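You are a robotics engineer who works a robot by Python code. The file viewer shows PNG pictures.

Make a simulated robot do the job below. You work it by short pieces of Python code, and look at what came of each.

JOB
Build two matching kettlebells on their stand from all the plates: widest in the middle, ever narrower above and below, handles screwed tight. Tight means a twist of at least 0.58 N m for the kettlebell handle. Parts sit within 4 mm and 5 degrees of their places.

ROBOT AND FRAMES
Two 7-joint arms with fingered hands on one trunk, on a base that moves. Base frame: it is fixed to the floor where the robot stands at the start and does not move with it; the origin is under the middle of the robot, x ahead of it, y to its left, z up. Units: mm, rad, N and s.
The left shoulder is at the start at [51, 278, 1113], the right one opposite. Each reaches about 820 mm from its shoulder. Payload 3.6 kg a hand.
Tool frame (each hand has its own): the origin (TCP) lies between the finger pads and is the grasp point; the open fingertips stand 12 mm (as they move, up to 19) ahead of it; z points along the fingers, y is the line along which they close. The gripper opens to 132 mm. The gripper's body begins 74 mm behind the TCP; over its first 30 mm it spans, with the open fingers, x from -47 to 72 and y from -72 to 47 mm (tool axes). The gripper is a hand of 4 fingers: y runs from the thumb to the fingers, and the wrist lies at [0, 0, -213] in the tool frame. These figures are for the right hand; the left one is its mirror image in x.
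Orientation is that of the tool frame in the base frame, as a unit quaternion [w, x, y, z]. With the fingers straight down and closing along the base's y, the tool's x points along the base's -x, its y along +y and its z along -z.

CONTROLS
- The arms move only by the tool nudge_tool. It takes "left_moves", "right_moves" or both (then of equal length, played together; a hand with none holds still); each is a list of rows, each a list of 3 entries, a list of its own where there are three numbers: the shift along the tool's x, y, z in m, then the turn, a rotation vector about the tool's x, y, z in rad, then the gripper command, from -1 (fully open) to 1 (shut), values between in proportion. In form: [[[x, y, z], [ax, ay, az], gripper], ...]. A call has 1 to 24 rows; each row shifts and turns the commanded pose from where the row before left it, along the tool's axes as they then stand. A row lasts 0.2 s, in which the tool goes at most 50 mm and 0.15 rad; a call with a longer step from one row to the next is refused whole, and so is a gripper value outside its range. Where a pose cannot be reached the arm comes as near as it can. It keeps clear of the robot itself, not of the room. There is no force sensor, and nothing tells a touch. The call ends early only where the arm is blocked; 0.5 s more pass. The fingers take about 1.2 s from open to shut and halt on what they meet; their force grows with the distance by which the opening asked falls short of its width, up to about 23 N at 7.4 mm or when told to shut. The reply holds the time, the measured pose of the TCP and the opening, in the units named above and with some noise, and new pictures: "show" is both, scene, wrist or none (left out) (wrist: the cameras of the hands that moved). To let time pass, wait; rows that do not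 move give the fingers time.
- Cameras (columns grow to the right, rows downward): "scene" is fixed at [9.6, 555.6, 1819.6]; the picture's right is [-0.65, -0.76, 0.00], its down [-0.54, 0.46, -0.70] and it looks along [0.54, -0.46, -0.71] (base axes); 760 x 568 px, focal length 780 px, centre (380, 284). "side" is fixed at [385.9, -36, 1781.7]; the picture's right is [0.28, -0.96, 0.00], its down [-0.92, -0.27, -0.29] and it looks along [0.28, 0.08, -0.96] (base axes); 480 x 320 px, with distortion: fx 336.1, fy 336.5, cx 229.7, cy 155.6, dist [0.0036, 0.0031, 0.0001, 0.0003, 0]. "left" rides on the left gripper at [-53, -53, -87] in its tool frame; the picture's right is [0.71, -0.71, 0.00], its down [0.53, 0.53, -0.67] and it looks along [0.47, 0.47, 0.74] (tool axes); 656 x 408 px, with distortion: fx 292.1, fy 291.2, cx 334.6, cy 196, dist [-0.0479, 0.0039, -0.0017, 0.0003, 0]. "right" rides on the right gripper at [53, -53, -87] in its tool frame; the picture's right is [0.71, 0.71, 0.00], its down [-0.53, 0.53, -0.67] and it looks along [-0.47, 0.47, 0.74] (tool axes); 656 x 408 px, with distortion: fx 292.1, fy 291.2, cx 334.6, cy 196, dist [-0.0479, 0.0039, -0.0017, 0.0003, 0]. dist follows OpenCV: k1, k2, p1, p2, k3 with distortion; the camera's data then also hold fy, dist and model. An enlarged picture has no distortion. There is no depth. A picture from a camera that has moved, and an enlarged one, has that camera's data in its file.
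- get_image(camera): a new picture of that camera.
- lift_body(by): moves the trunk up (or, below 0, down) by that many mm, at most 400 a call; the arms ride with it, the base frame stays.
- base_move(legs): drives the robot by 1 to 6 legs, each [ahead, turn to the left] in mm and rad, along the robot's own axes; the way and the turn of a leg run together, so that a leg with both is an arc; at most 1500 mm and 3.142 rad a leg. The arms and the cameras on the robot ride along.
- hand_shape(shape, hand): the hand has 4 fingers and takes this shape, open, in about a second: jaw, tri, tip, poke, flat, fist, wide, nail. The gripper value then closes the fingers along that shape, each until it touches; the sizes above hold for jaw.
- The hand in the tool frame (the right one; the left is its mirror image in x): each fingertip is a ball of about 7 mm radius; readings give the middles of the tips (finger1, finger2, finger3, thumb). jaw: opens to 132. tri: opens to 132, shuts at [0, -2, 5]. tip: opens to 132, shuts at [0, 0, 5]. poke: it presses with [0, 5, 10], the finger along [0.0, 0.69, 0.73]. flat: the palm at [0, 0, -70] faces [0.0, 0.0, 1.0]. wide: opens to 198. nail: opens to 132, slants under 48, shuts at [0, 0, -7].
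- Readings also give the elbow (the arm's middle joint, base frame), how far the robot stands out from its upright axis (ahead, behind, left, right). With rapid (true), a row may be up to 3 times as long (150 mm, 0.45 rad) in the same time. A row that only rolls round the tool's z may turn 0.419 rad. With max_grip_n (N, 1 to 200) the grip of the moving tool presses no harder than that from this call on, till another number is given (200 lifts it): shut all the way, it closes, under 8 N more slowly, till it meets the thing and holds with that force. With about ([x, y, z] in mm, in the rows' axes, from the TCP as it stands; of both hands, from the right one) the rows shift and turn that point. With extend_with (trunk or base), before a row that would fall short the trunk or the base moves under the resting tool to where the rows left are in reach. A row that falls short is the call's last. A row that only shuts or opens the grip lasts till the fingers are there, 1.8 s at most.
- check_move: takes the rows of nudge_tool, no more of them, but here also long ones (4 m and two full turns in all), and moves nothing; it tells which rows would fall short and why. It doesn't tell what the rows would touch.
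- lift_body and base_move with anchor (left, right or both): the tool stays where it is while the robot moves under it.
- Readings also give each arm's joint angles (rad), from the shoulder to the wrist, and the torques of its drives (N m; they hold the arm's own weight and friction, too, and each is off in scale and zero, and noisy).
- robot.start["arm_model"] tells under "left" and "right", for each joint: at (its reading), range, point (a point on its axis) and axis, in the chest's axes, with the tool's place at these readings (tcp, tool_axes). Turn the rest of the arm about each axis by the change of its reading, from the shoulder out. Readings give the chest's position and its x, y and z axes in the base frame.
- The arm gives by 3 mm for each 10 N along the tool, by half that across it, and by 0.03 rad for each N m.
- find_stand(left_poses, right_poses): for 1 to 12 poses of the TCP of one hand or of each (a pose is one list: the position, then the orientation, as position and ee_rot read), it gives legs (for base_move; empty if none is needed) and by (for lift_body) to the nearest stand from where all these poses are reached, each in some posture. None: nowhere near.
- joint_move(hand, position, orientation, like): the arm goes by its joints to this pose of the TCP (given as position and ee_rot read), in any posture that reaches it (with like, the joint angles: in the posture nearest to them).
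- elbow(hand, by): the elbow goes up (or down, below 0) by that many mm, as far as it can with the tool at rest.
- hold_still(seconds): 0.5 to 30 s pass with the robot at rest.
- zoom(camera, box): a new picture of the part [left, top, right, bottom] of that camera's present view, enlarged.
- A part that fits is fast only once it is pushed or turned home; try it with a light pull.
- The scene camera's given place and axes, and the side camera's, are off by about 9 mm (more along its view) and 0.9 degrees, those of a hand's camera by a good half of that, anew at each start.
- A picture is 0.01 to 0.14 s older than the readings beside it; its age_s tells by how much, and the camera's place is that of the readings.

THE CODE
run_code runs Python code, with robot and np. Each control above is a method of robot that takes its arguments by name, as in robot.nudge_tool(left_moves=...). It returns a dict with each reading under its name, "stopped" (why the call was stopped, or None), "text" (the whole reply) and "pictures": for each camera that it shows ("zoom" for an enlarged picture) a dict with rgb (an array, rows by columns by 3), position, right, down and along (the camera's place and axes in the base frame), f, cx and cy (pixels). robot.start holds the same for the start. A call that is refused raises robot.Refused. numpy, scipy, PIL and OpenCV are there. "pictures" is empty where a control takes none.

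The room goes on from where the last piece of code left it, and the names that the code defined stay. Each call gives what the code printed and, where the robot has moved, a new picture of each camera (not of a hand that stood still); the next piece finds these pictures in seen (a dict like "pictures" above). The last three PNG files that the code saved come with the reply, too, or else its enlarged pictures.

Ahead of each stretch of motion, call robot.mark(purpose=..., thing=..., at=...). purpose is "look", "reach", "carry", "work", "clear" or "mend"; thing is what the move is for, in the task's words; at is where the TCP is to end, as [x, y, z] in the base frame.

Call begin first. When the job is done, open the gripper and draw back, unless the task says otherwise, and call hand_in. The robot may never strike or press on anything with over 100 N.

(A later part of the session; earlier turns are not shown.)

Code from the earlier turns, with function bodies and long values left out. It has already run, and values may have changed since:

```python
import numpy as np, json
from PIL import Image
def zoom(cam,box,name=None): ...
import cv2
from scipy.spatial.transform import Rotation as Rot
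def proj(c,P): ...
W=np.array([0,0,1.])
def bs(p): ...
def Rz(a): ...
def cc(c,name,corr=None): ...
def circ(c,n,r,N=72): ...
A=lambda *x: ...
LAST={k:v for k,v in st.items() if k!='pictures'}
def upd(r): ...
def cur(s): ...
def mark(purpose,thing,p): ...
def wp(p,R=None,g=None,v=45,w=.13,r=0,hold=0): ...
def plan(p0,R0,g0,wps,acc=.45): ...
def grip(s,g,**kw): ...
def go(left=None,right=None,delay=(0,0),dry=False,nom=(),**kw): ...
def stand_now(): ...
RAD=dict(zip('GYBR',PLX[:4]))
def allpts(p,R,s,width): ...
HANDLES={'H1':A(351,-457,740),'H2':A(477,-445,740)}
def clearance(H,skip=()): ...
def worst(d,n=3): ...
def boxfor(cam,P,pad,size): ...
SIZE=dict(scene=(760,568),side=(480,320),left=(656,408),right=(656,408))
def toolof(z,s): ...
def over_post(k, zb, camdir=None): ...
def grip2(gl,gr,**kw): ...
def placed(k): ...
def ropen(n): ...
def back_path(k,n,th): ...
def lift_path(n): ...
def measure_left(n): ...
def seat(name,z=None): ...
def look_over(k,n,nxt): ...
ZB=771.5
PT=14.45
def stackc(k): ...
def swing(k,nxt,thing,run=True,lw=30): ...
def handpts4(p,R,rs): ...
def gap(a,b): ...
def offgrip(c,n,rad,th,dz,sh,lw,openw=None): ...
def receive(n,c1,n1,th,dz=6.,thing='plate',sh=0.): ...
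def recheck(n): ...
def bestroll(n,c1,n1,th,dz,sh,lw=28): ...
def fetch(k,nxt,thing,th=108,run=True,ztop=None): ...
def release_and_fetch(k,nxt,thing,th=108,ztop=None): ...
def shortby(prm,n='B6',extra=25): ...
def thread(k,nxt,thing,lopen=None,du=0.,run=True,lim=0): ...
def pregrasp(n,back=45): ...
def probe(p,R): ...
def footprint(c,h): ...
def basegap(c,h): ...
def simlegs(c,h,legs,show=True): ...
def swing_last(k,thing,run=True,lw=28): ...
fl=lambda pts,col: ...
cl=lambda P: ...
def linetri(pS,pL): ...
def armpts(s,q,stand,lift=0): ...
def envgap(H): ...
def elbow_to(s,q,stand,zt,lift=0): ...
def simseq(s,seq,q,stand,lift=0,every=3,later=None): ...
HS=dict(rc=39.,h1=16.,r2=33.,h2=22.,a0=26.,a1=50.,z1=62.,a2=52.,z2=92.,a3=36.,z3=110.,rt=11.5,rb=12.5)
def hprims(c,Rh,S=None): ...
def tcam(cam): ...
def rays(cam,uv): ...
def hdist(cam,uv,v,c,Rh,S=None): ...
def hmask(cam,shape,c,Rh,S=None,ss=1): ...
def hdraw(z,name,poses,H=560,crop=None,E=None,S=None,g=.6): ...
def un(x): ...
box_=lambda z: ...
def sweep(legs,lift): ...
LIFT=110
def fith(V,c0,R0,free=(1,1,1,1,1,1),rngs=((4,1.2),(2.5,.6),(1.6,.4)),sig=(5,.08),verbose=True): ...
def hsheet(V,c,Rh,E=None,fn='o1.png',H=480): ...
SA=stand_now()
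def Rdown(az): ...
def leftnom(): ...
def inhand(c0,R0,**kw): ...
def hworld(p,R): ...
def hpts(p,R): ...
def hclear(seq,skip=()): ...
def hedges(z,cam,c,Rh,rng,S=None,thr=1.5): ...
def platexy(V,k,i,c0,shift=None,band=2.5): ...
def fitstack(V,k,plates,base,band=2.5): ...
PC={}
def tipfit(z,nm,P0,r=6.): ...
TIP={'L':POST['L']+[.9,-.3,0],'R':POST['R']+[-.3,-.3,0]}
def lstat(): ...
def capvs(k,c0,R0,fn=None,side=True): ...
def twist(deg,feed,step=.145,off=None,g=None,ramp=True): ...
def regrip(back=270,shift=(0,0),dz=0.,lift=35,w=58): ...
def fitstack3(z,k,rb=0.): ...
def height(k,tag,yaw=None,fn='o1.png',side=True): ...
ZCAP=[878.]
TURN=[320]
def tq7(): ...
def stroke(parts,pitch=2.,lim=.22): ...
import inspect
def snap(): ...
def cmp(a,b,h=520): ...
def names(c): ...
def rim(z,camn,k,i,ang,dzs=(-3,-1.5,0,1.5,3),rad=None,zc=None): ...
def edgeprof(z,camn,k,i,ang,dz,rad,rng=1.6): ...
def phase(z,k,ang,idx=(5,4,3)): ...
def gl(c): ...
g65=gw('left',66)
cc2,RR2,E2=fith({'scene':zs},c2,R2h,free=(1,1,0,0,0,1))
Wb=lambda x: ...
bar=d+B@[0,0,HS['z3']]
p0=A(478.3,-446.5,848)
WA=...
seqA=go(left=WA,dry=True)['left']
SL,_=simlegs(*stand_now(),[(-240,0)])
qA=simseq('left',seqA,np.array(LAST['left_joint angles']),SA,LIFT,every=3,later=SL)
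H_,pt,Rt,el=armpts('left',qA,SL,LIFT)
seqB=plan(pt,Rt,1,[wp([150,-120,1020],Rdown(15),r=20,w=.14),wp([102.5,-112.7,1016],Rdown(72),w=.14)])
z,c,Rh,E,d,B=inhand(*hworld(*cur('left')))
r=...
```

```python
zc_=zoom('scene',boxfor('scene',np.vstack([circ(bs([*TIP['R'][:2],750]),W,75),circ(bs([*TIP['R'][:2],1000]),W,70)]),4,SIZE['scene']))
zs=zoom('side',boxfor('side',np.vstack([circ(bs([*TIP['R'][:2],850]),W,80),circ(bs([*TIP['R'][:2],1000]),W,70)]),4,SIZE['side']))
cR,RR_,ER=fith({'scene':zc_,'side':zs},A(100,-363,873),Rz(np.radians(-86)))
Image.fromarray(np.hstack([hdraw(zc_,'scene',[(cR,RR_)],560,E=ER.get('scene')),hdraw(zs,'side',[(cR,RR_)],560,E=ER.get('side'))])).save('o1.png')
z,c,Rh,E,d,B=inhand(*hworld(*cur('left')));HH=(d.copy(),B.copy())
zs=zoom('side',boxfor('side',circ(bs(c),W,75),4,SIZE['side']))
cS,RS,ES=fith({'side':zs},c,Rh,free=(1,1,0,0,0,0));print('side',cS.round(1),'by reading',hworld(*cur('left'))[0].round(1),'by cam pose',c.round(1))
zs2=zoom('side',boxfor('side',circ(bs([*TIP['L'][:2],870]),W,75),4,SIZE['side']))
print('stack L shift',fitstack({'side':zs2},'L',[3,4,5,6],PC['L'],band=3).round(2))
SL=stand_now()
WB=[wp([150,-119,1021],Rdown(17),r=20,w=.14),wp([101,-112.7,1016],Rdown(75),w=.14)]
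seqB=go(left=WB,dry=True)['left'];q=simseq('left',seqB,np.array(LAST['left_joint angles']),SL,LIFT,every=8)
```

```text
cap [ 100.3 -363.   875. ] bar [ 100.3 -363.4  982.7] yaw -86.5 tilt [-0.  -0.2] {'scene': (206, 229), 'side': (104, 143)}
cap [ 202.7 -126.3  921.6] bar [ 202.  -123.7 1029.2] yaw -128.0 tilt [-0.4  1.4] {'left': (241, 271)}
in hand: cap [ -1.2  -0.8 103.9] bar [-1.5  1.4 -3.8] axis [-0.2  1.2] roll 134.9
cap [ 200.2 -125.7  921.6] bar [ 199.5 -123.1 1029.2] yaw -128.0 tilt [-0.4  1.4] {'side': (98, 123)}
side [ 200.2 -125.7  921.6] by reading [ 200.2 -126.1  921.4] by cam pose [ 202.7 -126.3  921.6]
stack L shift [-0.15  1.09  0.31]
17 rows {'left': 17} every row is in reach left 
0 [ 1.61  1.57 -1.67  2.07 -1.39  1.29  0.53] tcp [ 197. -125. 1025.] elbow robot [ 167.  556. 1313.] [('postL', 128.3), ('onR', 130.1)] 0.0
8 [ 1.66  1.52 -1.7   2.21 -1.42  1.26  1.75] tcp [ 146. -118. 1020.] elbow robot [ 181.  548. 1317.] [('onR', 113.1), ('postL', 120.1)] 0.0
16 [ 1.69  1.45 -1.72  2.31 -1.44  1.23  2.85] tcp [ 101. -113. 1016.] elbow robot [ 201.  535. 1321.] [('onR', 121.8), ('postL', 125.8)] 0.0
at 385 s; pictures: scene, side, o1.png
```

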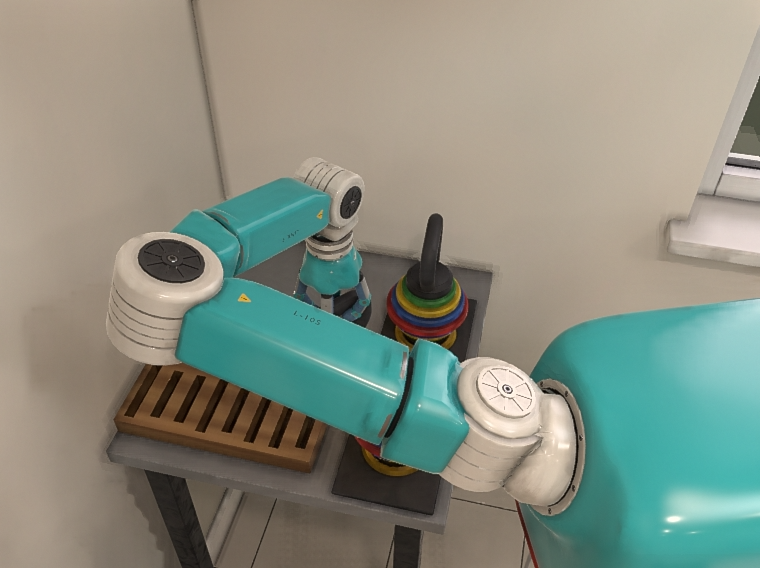

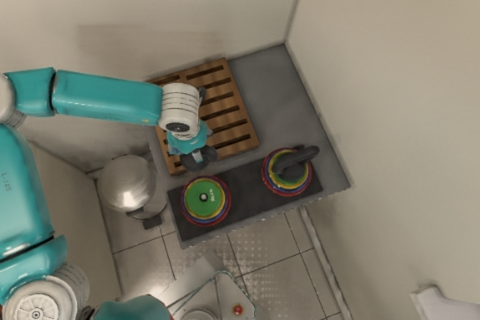

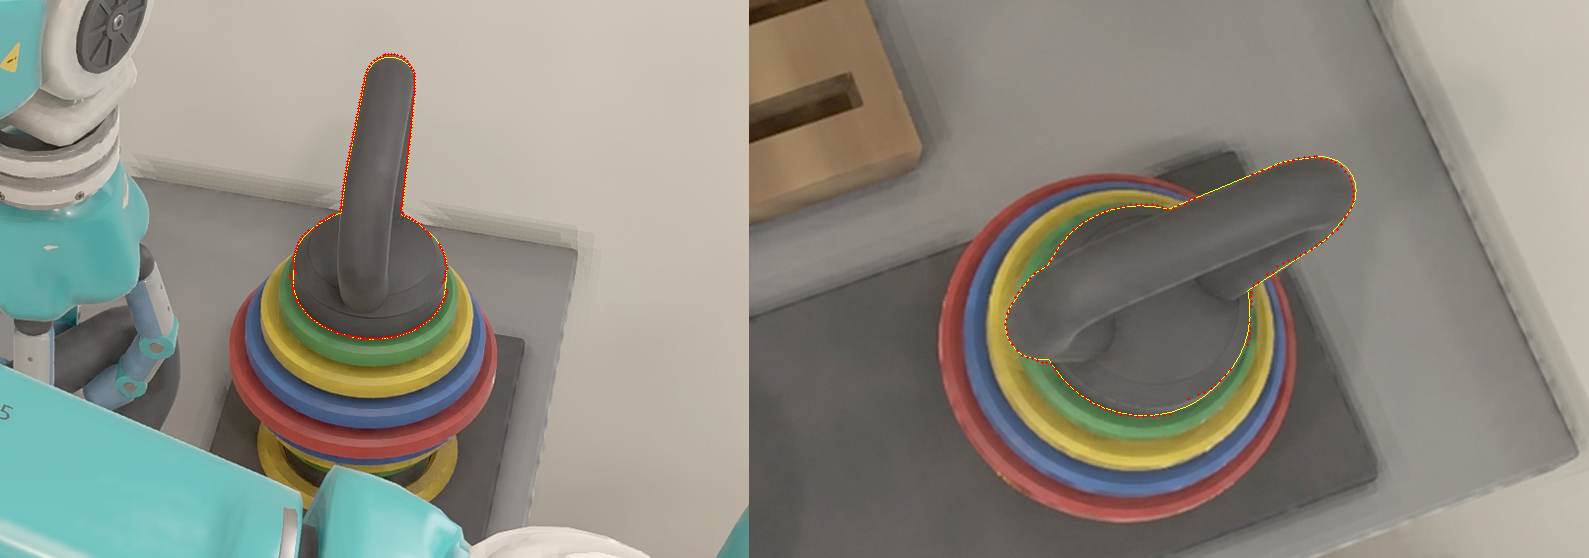

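```python
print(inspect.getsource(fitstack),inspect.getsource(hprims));print(ZB,PT,RAD,PC['R'][6])
zc_=zoom('scene',boxfor('scene',np.vstack([circ(bs([*TIP['R'][:2],815]),W,75),circ(bs([*TIP['R'][:2],900]),W,45)]),3,SIZE['scene']))
zs=zoom('side',boxfor('side',np.vstack([circ(bs([*TIP['R'][:2],830]),W,80)]),4,SIZE['side']))
print('stack',fitstack({'scene':zc_,'side':zs},'R',[3,4,5,6],PC['R'],band=3).round(2))
zz=zoom('scene',boxfor('scene',np.vstack([circ(bs([*TIP['R'][:2],860]),W,56),circ(bs([*TIP['R'][:2],900]),W,45)]),2,SIZE['scene']))
im=np.clip((zz['rgb']/255.)**.6*1.25*255,0,255).astype(np.uint8);im=cv2.resize(im,None,fx=2,fy=2,interpolation=cv2.INTER_CUBIC);cam=cc(zz,'scene');im2=im.copy()
for cen,rr,col in((A(*PC['R'][6],872.7),RAD['G']-2.4,(255,255,255)),(A(*PC['R'][6],870.3),RAD['G'],(255,255,255)),(A(*PC['R'][6],860.7),RAD['G'],(255,255,255)),(A(100.3,-363,872.7),HS['rc'],(255,0,0)),(A(100.3,-363,872.7+HS['h1']),HS['rc'],(255,0,0)),(A(100.3,-363,872.7+HS['h2']),HS['r2'],(255,0,0))):
    for u_ in proj(cam,circ(bs(cen),W,rr,90)): cv2.circle(im2,(int(round((u_[0]*2+.5)*16)),int(round((u_[1]*2+.5)*16))),16,col,-1,cv2.LINE_AA,4)
Image.fromarray(im2).save('o1.png')
```

```text
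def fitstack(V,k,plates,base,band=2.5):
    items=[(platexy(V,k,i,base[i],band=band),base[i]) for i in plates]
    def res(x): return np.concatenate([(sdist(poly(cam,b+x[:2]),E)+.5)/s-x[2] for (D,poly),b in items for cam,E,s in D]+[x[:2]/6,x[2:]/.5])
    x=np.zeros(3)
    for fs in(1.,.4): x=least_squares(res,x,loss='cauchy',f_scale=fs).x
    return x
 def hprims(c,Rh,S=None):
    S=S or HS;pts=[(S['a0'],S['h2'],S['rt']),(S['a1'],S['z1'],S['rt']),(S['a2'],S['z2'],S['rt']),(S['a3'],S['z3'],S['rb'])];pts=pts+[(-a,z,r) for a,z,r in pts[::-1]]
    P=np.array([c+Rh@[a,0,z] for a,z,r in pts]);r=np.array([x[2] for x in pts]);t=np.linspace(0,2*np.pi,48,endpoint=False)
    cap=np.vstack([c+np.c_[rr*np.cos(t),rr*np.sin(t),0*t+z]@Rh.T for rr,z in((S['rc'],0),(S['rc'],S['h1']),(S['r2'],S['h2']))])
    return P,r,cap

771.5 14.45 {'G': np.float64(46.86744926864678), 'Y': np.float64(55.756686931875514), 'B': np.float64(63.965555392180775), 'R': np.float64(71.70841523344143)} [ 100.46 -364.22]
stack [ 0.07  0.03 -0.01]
at 385 s; pictures: o1.png
```

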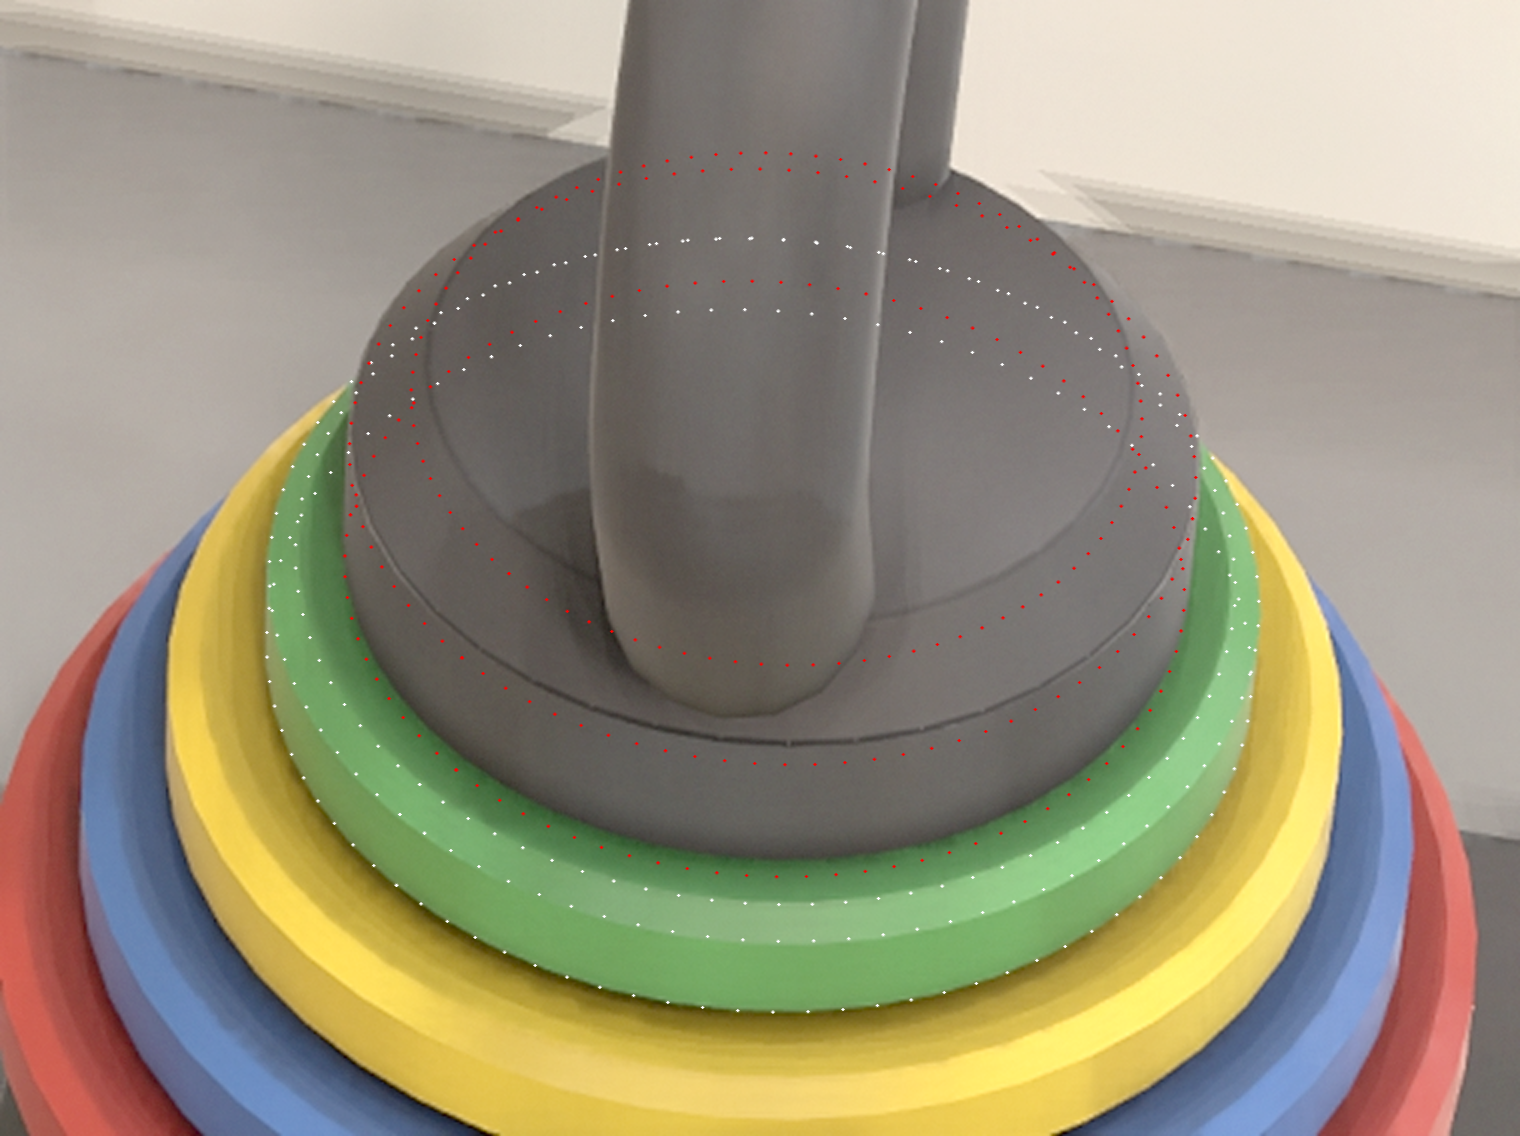

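```python
R75=Rdown(75);off=R75@HH[0];print(off.round(1))
WB=[wp([150,-119,1021],Rdown(17),r=20,w=.14),wp([TIP['L'][0]+.5-off[0],TIP['L'][1]+.5-off[1],1012],R75,w=.14)]
leftnom()
r=go(left=WB,nom=('left',));lstat()
c_l,R_l,d,B=capvs('L',*hworld(*cur('left')))
```

```text
[   0.1    1.5 -103.9]
left rows 17 err [-0.7  0.8 -0.8] rot deg [ 0.25  0.07 -0.  ]
t 389.3 p [ 100.2 -112.8 1011.2] az 75.0 tilt [-0.1  0.2] w 30.9 q7 2.84 tq [12.95, 2.91, 6.81, -1.25, 0.06, 0.0, -0.12] stopped None
   tips [[-18.3, -0.6, 3.7], [-0.1, 17.6, 2.8], [18.0, 0.1, 4.3], [-0.3, -18.2, 3.9]]
left cam: cap - tip [-2.5 -1.  18.9] tilt [ 0.3 -1.2] yaw -15.6 | in hand cap [ -2.3   0.1 103.1] bar [-0.6  0.5 -4.6] roll 135.6 stack shift [1.9 3.9]
side cam: cap - tip [-1.9  0.9 18.9]
at 389 s; pictures: scene, left, side, o1.png
```

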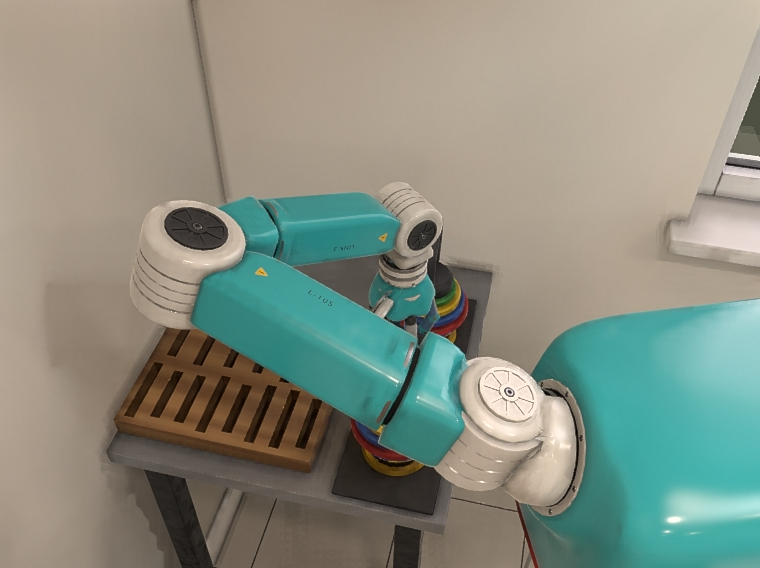

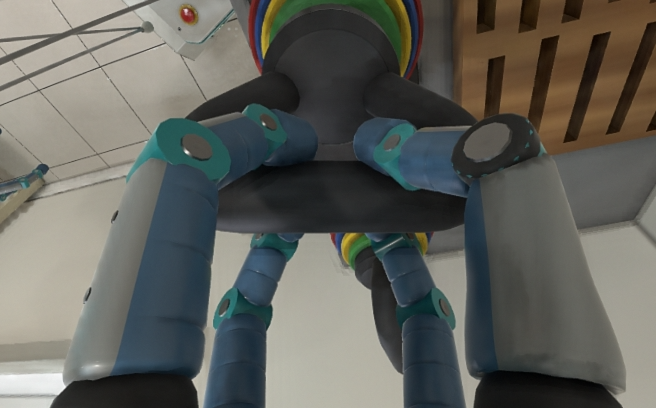

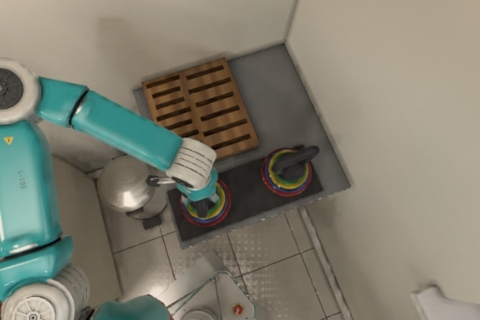

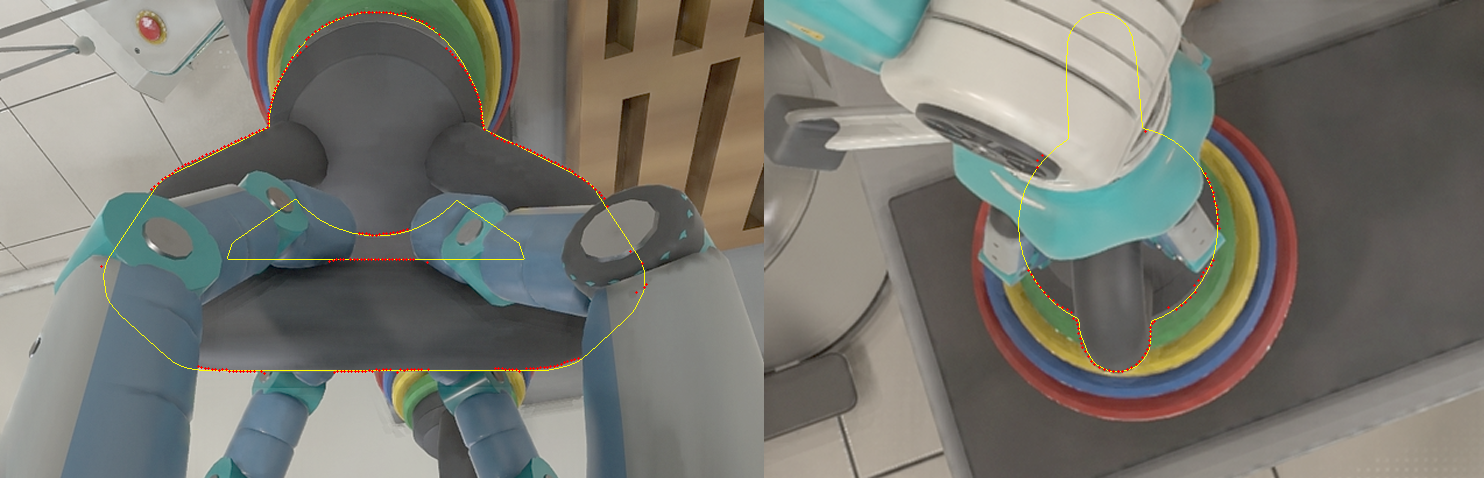

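```python
HH=(d.copy(),B.copy())
def shiftrows(dw,fr,g):
    p,R=cur('left');t=R.T@np.array(dw,float)
    return [[(t*f/1000).tolist(),[0,0,0],g] for f in fr]
r=upd(robot.nudge_tool(left_moves=shiftrows([2.1,.6,-15],(.55,.45),1)));lstat()
c_l,R_l,d,B=capvs('L',*hworld(*cur('left')))
```

```text
t 390.2 p [ 103.  -112.8  993.7] az 75.0 tilt [0.  0.3] w 30.9 q7 2.847 tq [13.7, 3.19, 6.82, -0.84, 0.12, 0.02, -0.08] stopped None
   tips [[-18.3, -0.6, 3.7], [-0.1, 17.6, 2.8], [18.0, 0.1, 4.3], [-0.3, -18.2, 3.9]]
left cam: cap - tip [0.4 0.4 3.4] tilt [ 0.2 -1.2] yaw -15.5 | in hand cap [ -2.2   0.  103. ] bar [-0.7  0.7 -4.6] roll 135.5 stack shift [2.  3.8]
side cam: cap - tip [1.6 2.1 3.4]
at 390 s; pictures: scene, left, side, o1.png
```

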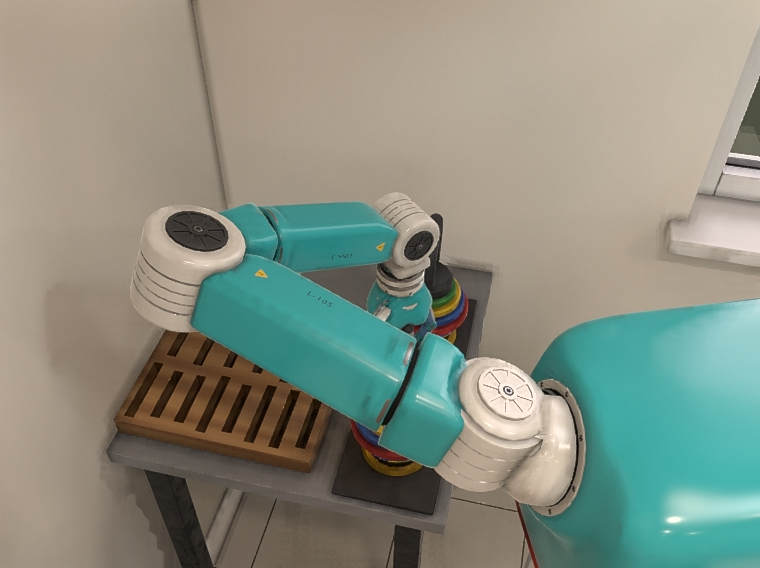

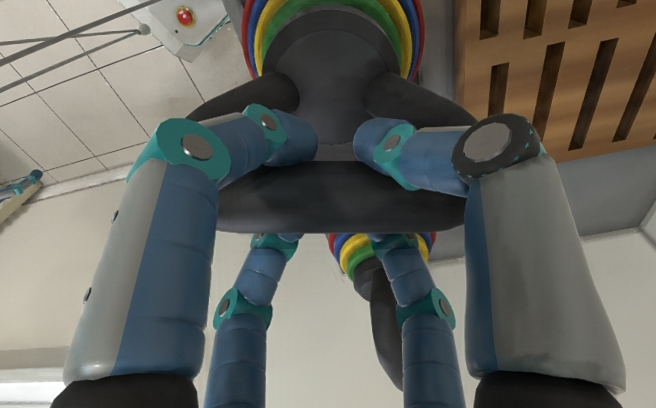

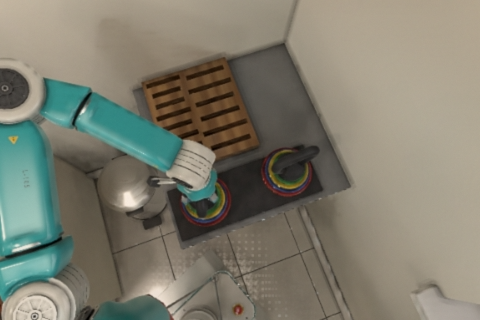

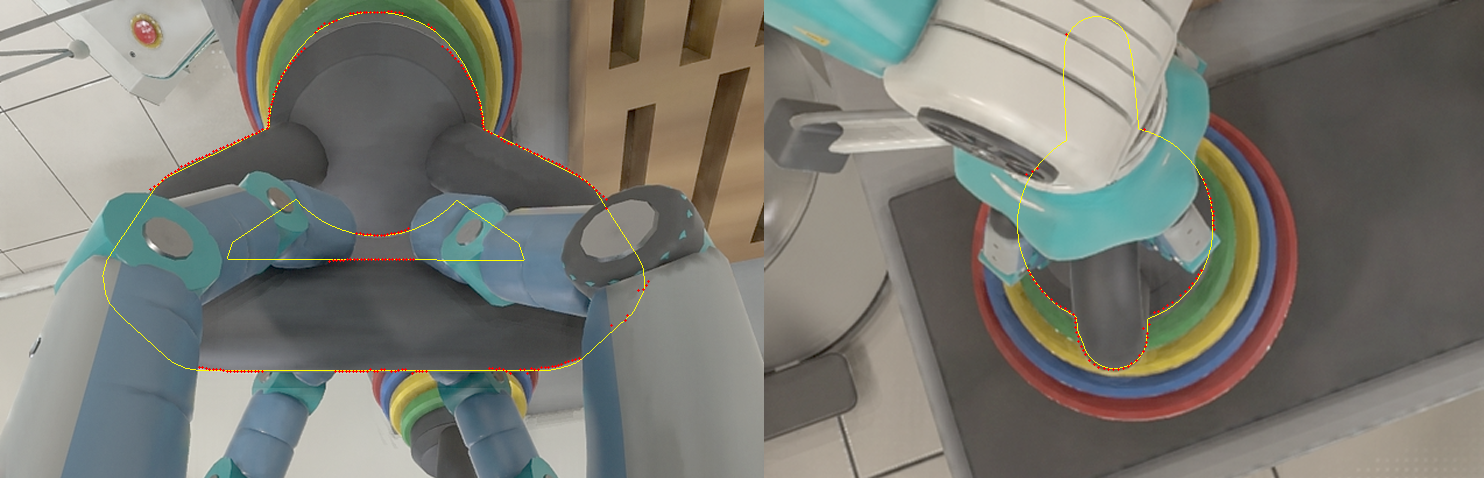

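```python
r=upd(robot.nudge_tool(left_moves=shiftrows([-.8,-.6,-3],(1,),1)+shiftrows([0,0,-11],(.4,.35,.25),1)));lstat()
c_l,R_l,d,B=capvs('L',*hworld(*cur('left')))
```

```text
t 391.5 p [ 101.4 -112.8  980.8] az 75.0 tilt [0.  0.2] w 30.6 q7 2.868 tq [14.34, 3.89, 7.67, -1.16, -0.35, -0.06, -0.06] stopped None
   tips [[-16.6, -0.2, 3.7], [-0.1, 17.6, 2.8], [18.5, 0.0, 3.6], [-0.3, -18.2, 3.9]]
left cam: cap - tip [ 0.3 -1.  -9.8] tilt [-0.7 -0.4] yaw -15.4 | in hand cap [ -0.7  -0.5 102.4] bar [-1.   1.  -5.2] roll 135.5 stack shift [2.  3.6]
side cam: cap - tip [ 1.7  0.3 -9.8]
at 391 s; pictures: scene, left, side, o1.png
```

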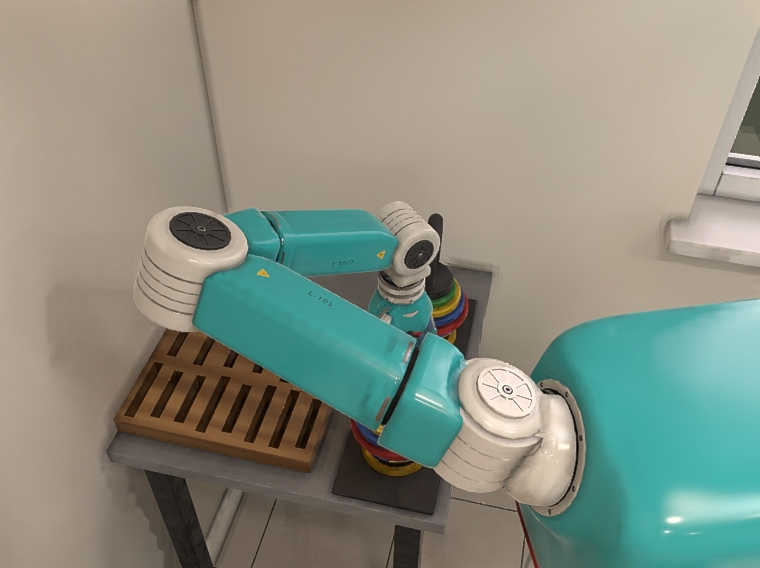

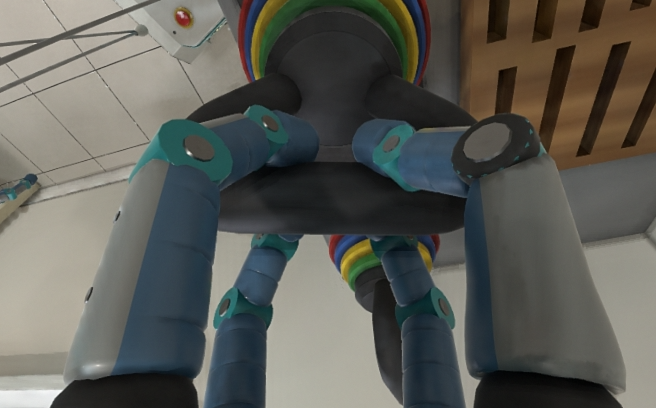

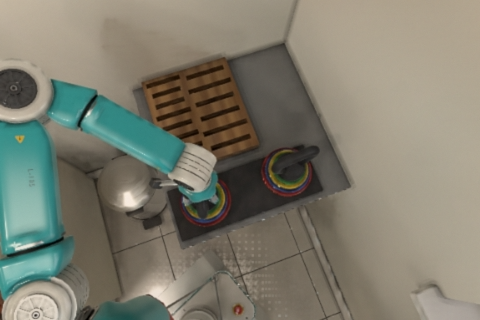

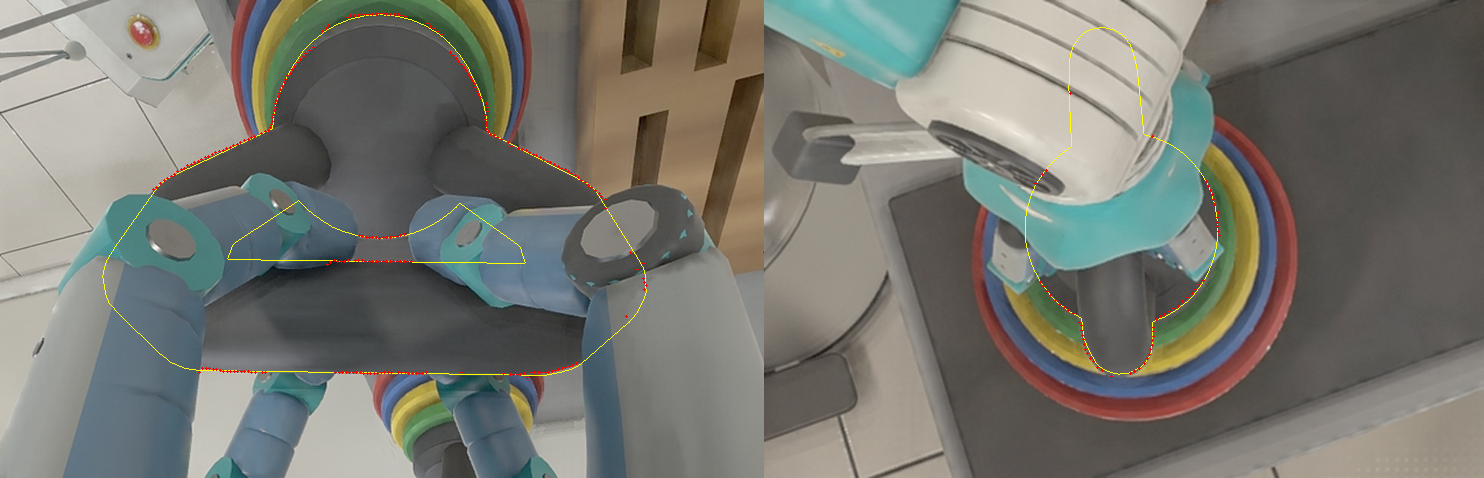

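```python
HH=(d.copy(),B.copy())
p,R=cur('left');mark('work','kettlebell handle (screw tight)',[p[0],p[1],p[2]-2])
OFF=A(-.9,.6,0);TURN[0]=0;ZCAP[0]=878.
twist(326,4.5,step=.3);TURN[0]=326;lstat()
bar,rec=height('L','326 held',yaw=-15.4-326)
```

```text
t 396.1 p [ 102.  -113.5  978.1] az 109.0 tilt [-0.  -0.3] w 18.2 q7 -2.819 tq [13.25, 3.07, 6.8, -0.33, 0.0, -0.08, -0.03] stopped None
   tips [[-3.8, 0.4, 0.3], [0.1, 7.6, -0.3], [5.3, 0.5, 0.6], [0.1, -7.4, -0.3]]
{'tag': '326 held', 'read': 882.7, 'campose': 883.0, 'rel': 883.8, 'side': 885.2, 'yaw': 20.8, 'az': 109.0}
   bar in hand [ -5.8  -1.1 -12. ] roll 43.2 cap-tip [ 3.9 -4.  -5.2] tilt [-3.8  2.6]
at 396 s; pictures: scene, left, side, o1.png
```

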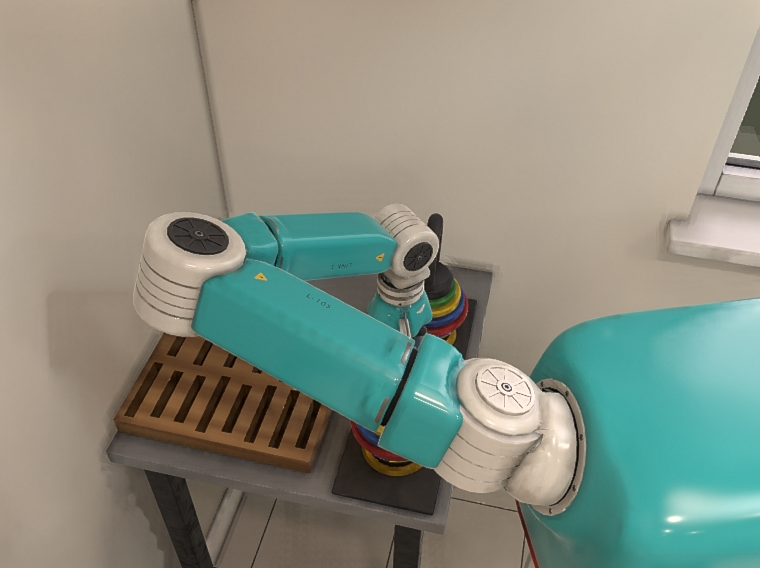

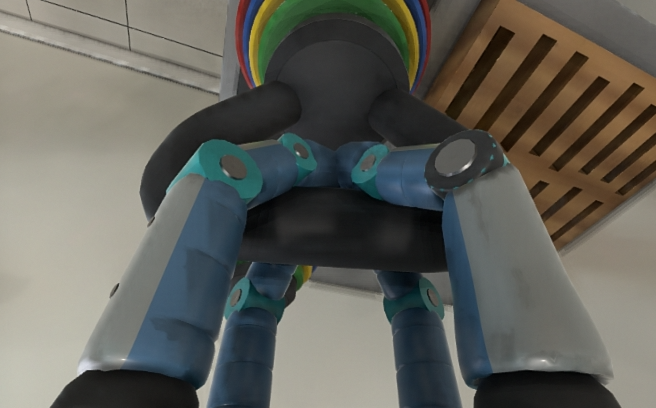

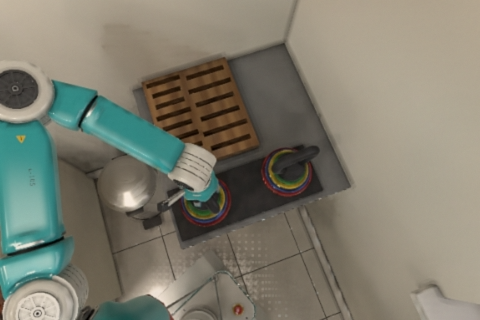

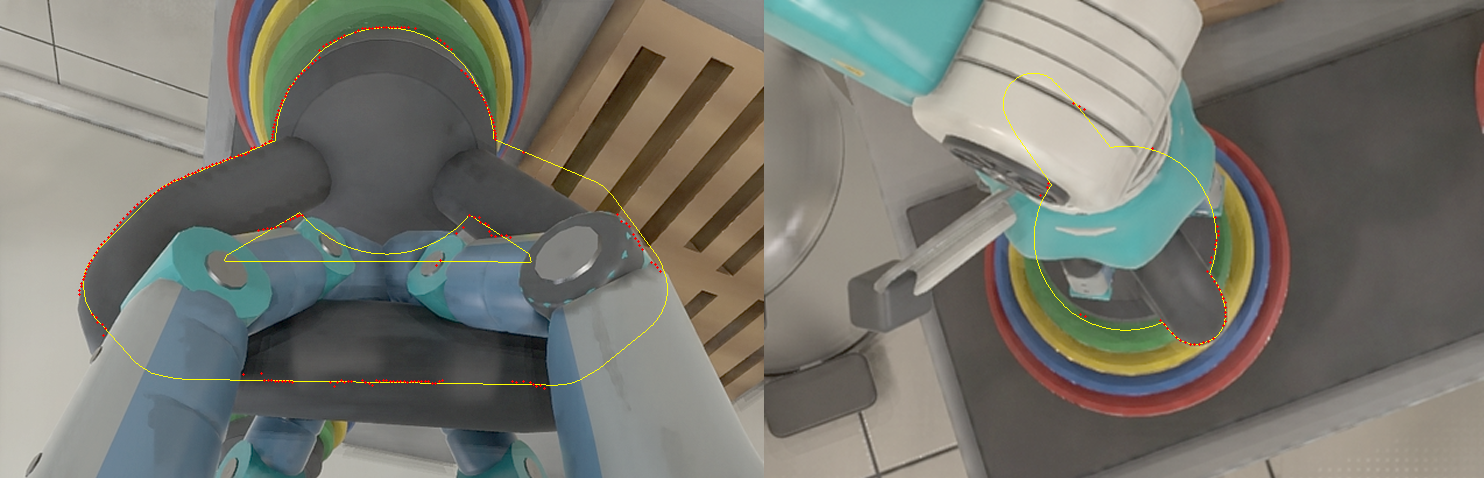

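```python
p,R=cur('left');best=None
zl=zoom('left',[110,0,560,340]);zl2=zoom('left',[200,0,470,170]);pt,Rt=toolof(zl,'left')
for dz in(84,88,92):
  for tx in(-3,0,3):
    B0=Rot.from_rotvec(np.radians(tx)*A(1,-1,0)/2**.5).as_matrix()@HH[1]
    c,Rh,E=fith({'left':zl,'left2':zl2},pt+Rt@A(0,0,dz),Rt@B0,verbose=False);d=Rt.T@(c-pt);B=Rt.T@Rh
    print(dz,tx,d.round(1),(d+B@[0,0,HS['z3']]).round(1),np.degrees(B[:2,2]).round(1),{k:len(v[0]) if isinstance(v,tuple) else len(v) for k,v in E.items()})
    if dz==88 and tx==0: best=(c,Rh,E)
c,Rh,E=best
Image.fromarray(hdraw(zl,'left',[(c,Rh)],680,E=E.get('left'))).save('o1.png')
```

```text
84 -3 [ 2.5  1.5 84.9] [  1.9  -9.4 -22.2] [-0.3 -5.8] {'left': 256, 'left2': 278}
84 0 [ 2.   1.6 82.5] [  3.2 -12.  -24.3] [ 0.6 -7.2] {'left': 217, 'left2': 269}
84 3 [ 2.4  0.6 83.3] [  3.4   3.5 -24.3] [0.5 1.6] {'left': 175, 'left2': 228}
88 -3 [ 2.5  1.5 85.1] [  1.8  -9.1 -22. ] [-0.4 -5.7] {'left': 251, 'left2': 278}
88 0 [ 2.6  1.5 85.1] [  1.8  -9.2 -22.1] [-0.4 -5.7] {'left': 257, 'left2': 280}
88 3 [ 2.5  0.6 83.9] [  2.7   4.2 -23.8] [0.1 1.9] {'left': 180, 'left2': 227}
92 -3 [ 2.5  1.6 85. ] [  1.7 -10.1 -22. ] [-0.4 -6.2] {'left': 210, 'left2': 280}
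92 0 [ 2.5  1.5 85.1] [  1.8  -9.2 -22.1] [-0.4 -5.7] {'left': 259, 'left2': 282}
92 3 [ 2.7  1.4 85.8] [  1.1  -7.4 -21.5] [-0.8 -4.7] {'left': 257, 'left2': 281}
at 396 s; pictures: o1.png
```

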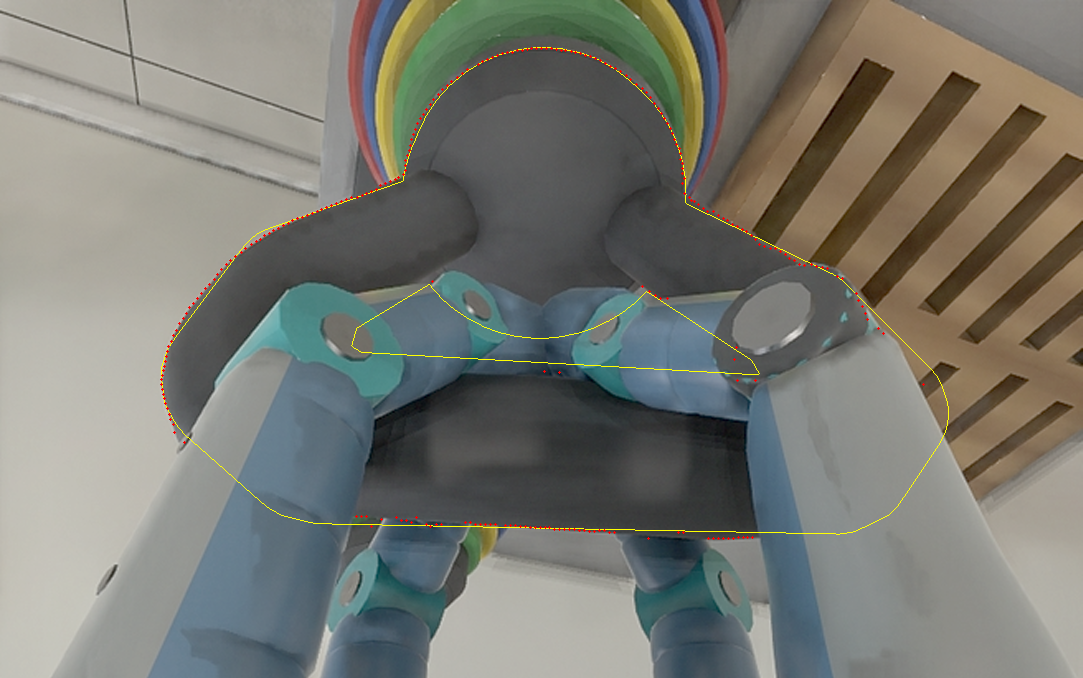

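```python
zs=zoom('side',boxfor('side',circ(bs([*TIP['L'][:2],900]),W,85),4,SIZE['side']))
xl=fitstack({'left':zl2},'L',[3,4,5,6],PC['L'],band=4);print('stack shift',xl.round(1),pt.round(1),p.round(1))
res=[]
ub=A(1,-1,0)/2**.5;un=A(1,1,0)/2**.5
def score(V,c,Rh):
    n=0
    for nm,z in V.items():
        cam=cc(z,nm.rstrip('0123456789'));E=hedges(z,cam,c,Rh,1.6)
        if len(E)>3: n+=int((np.abs(hdist(cam,E,rays(cam,E),c,Rh))<.35).sum())
    return n
for bz in(-19,-23):
  for sb in(-6,-2):
    for cn in(-3,1):
      for cb in(0,3):
        barp=ub*sb+A(0,0,bz);capp=ub*cb+un*cn+A(0,0,bz+107.5);zz_=(barp-capp)/np.linalg.norm(barp-capp)
        xx=HH[1][:,0]-zz_*(HH[1][:,0]@zz_);xx/=np.linalg.norm(xx);B0=np.c_[xx,np.cross(zz_,xx),zz_]
        c,Rh,E=fith({'left':zl,'left2':zl2},pt+Rt@capp,Rt@B0,verbose=False,rngs=((3,1.),(2,.5),(1.4,.35)));res.append((score({'left':zl,'left2':zl2},c,Rh),c,Rh,E))
res.sort(key=lambda x:-x[0])
for s_,c,Rh,E in res[:6]:
    d=Rt.T@(c-pt);B=Rt.T@Rh;print(s_,'cap',d.round(1),'bar',(d+B@[0,0,HS['z3']]).round(1),'cap-tip',(c-TIP['L']-np.r_[xl[:2],0]).round(1),'tilt',np.degrees(Rh[:2,2]).round(1))
s_,c,Rh,E=res[0]
c_s,R_s,Es=fith({'side':zs},c-np.r_[xl[:2],0],Rh,free=(1,1,0,0,0,0),verbose=False);print('side',(c_s-TIP['L']).round(1))
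Image.fromarray(np.hstack([hdraw(zl,'left',[(c,Rh)],600,E=E.get('left')),hdraw(zs,'side',[(c_s,R_s)],600,E=Es.get('side'))])).save('o1.png')
```

```text
stack shift [ 0.6  4.8 -0.4] [ 102.9 -110.3  978.3] [ 102.  -113.5  978.1]
358 cap [ 1.9 -1.2 90. ] bar [ -3.    3.6 -17.5] cap-tip [ 4.1 -2.5 -0.7] tilt [-3.4 -1. ]
349 cap [ 1.9 -1.2 90. ] bar [ -2.8   3.5 -17.5] cap-tip [ 4.  -2.5 -0.7] tilt [-3.3 -0.9]
345 cap [ 1.8 -1.1 90. ] bar [ -1.8   2.6 -17.6] cap-tip [ 3.9 -2.5 -0.7] tilt [-2.6 -0.7]
345 cap [ 1.8 -1.1 89.9] bar [ -1.9   2.6 -17.6] cap-tip [ 3.9 -2.5 -0.6] tilt [-2.6 -0.7]
342 cap [ 1.9 -1.1 90. ] bar [ -2.3   3.  -17.6] cap-tip [ 4.  -2.5 -0.6] tilt [-2.9 -0.8]
340 cap [ 1.7 -1.  90.1] bar [ -0.8   1.8 -17.5] cap-tip [ 3.8 -2.6 -0.8] tilt [-1.9 -0.6]
side [ 4.3 -1.2 -0.7]
at 396 s; pictures: o1.png
```

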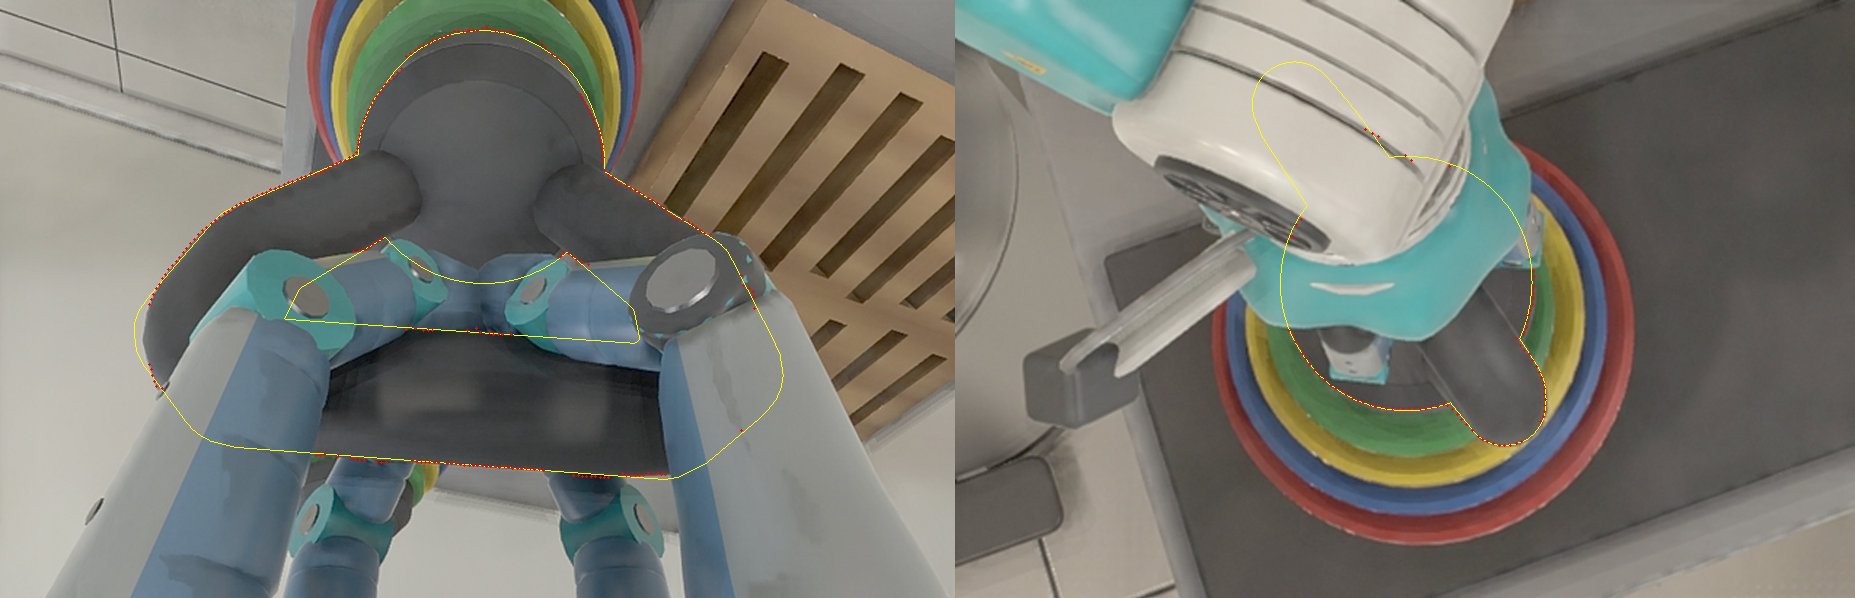

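```python
HH=(Rt.T@(c-pt),Rt.T@Rh)
print('stack by side cam',fitstack({'side':zs},'L',[3,4,5,6],PC['L'],band=3).round(2))
p,R=cur('left');mark('mend','kettlebell handle (second, thread did not catch)',[p[0]-2,p[1]+1,968])
a=-np.radians(326);w_=np.r_[.35,.7,np.ones(16),.7,.35];w_/=w_.sum()
rows=[[[0,0,-.007],[0,0,0],1.]]+[[[0,0,0],[0,0,float(a*f)],1.] for f in w_]
r=upd(robot.nudge_tool(left_moves=rows));lstat()
def deepfit(k,show=True):
    p,R=cur('left');zl=zoom('left',[110,0,560,340]);zl2=zoom('left',[200,0,470,170]);pt,Rt=toolof(zl,'left');V_={'left':zl,'left2':zl2}
    zs=zoom('side',boxfor('side',circ(bs([*TIP[k][:2],900]),W,85),4,SIZE['side']));xl=fitstack({'left':zl2},k,[3,4,5,6],PC[k],band=4);xs=fitstack({'side':zs},k,[3,4,5,6],PC[k],band=3);res=[]
    bar0=HH[0]+HH[1]@[0,0,HS['z3']]
    for bz in(2.5,0,-3):
      for sb,cb in((bar0@ub,HH[0]@ub),(0,0)):
        for cn in(-2,1):
            barp=ub*sb+A(0,0,bar0[2]+bz);capp=ub*cb+un*cn+A(0,0,bar0[2]+bz+107.5);zz_=(barp-capp)/np.linalg.norm(barp-capp)
            xx=HH[1][:,0]-zz_*(HH[1][:,0]@zz_);xx/=np.linalg.norm(xx);B0=np.c_[xx,np.cross(zz_,xx),zz_]
            c,Rh,E=fith(V_,pt+Rt@capp,Rt@B0,verbose=False,rngs=((3,1.),(2,.5),(1.4,.35)));res.append((score(V_,c,Rh),c,Rh,E))
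    res.sort(key=lambda x:-x[0])
    for s_,c,Rh,E in res[:4]:
        d=Rt.T@(c-pt);B=Rt.T@Rh;print(s_,'cap',d.round(1),'bar',(d+B@[0,0,HS['z3']]).round(1),'cap-tip',(c-TIP[k]-np.r_[xl[:2],0]).round(1),'tilt',np.degrees(Rh[:2,2]).round(1),'yaw %.1f'%np.degrees(np.arctan2(Rh[1,0],Rh[0,0])))
    s_,c,Rh,E=res[0]
    c_s,R_s,Es=fith({'side':zs},c-np.r_[xl[:2],0],Rh,free=(1,1,0,0,0,0),verbose=False);print('side',(c_s-TIP[k]-np.r_[xs[:2],0]).round(1),'stack',xl[:2].round(1),xs[:2].round(1),'cam z',pt[2].round(1),'read z',p[2].round(1))
    Image.fromarray(np.hstack([hdraw(zl,'left',[(c,Rh)],560,E=E.get('left')),hdraw(zs,'side',[(c_s,R_s)],560,E=Es.get('side'))])).save('o1.png')
    return c,Rh,Rt.T@(c-pt),Rt.T@Rh
c,Rh,d,B=deepfit('L')
```

```text
stack by side cam [0.29 0.95 0.58]
t 400.8 p [ 102.6 -111.4  985.5] az 75.0 tilt [ 0.2 -0. ] w 17.3 q7 2.866 tq [13.36, 2.68, 6.95, -0.98, 0.09, 0.1, -0.04] stopped None
   tips [[-3.8, 0.4, 0.3], [0.1, 7.6, -0.3], [5.7, 0.3, 0.5], [0.4, -6.5, 1.1]]
367 cap [ 2.7 -1.2 89.9] bar [ -0.7   1.6 -17.7] cap-tip [ 3.4 -4.2  6.7] tilt [-2.1  0.9] yaw -18.2
364 cap [ 2.6 -1.2 89.8] bar [ -0.3   1.1 -17.9] cap-tip [ 3.4 -4.2  6.8] tilt [-1.8  0.8] yaw -18.4
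360 cap [ 2.7 -1.3 89.8] bar [ -1.3   2.1 -17.8] cap-tip [ 3.5 -4.3  6.8] tilt [-2.5  1.1] yaw -17.8
358 cap [ 2.6 -1.2 89.7] bar [ -0.3   1.1 -17.9] cap-tip [ 3.4 -4.2  6.8] tilt [-1.7  0.8] yaw -18.4
side [ 4.  -4.1  6.7] stack [1.  3.5] [0.3 1. ] cam z 985.6 read z 985.5
at 401 s; pictures: scene, left, side, o1.png
```

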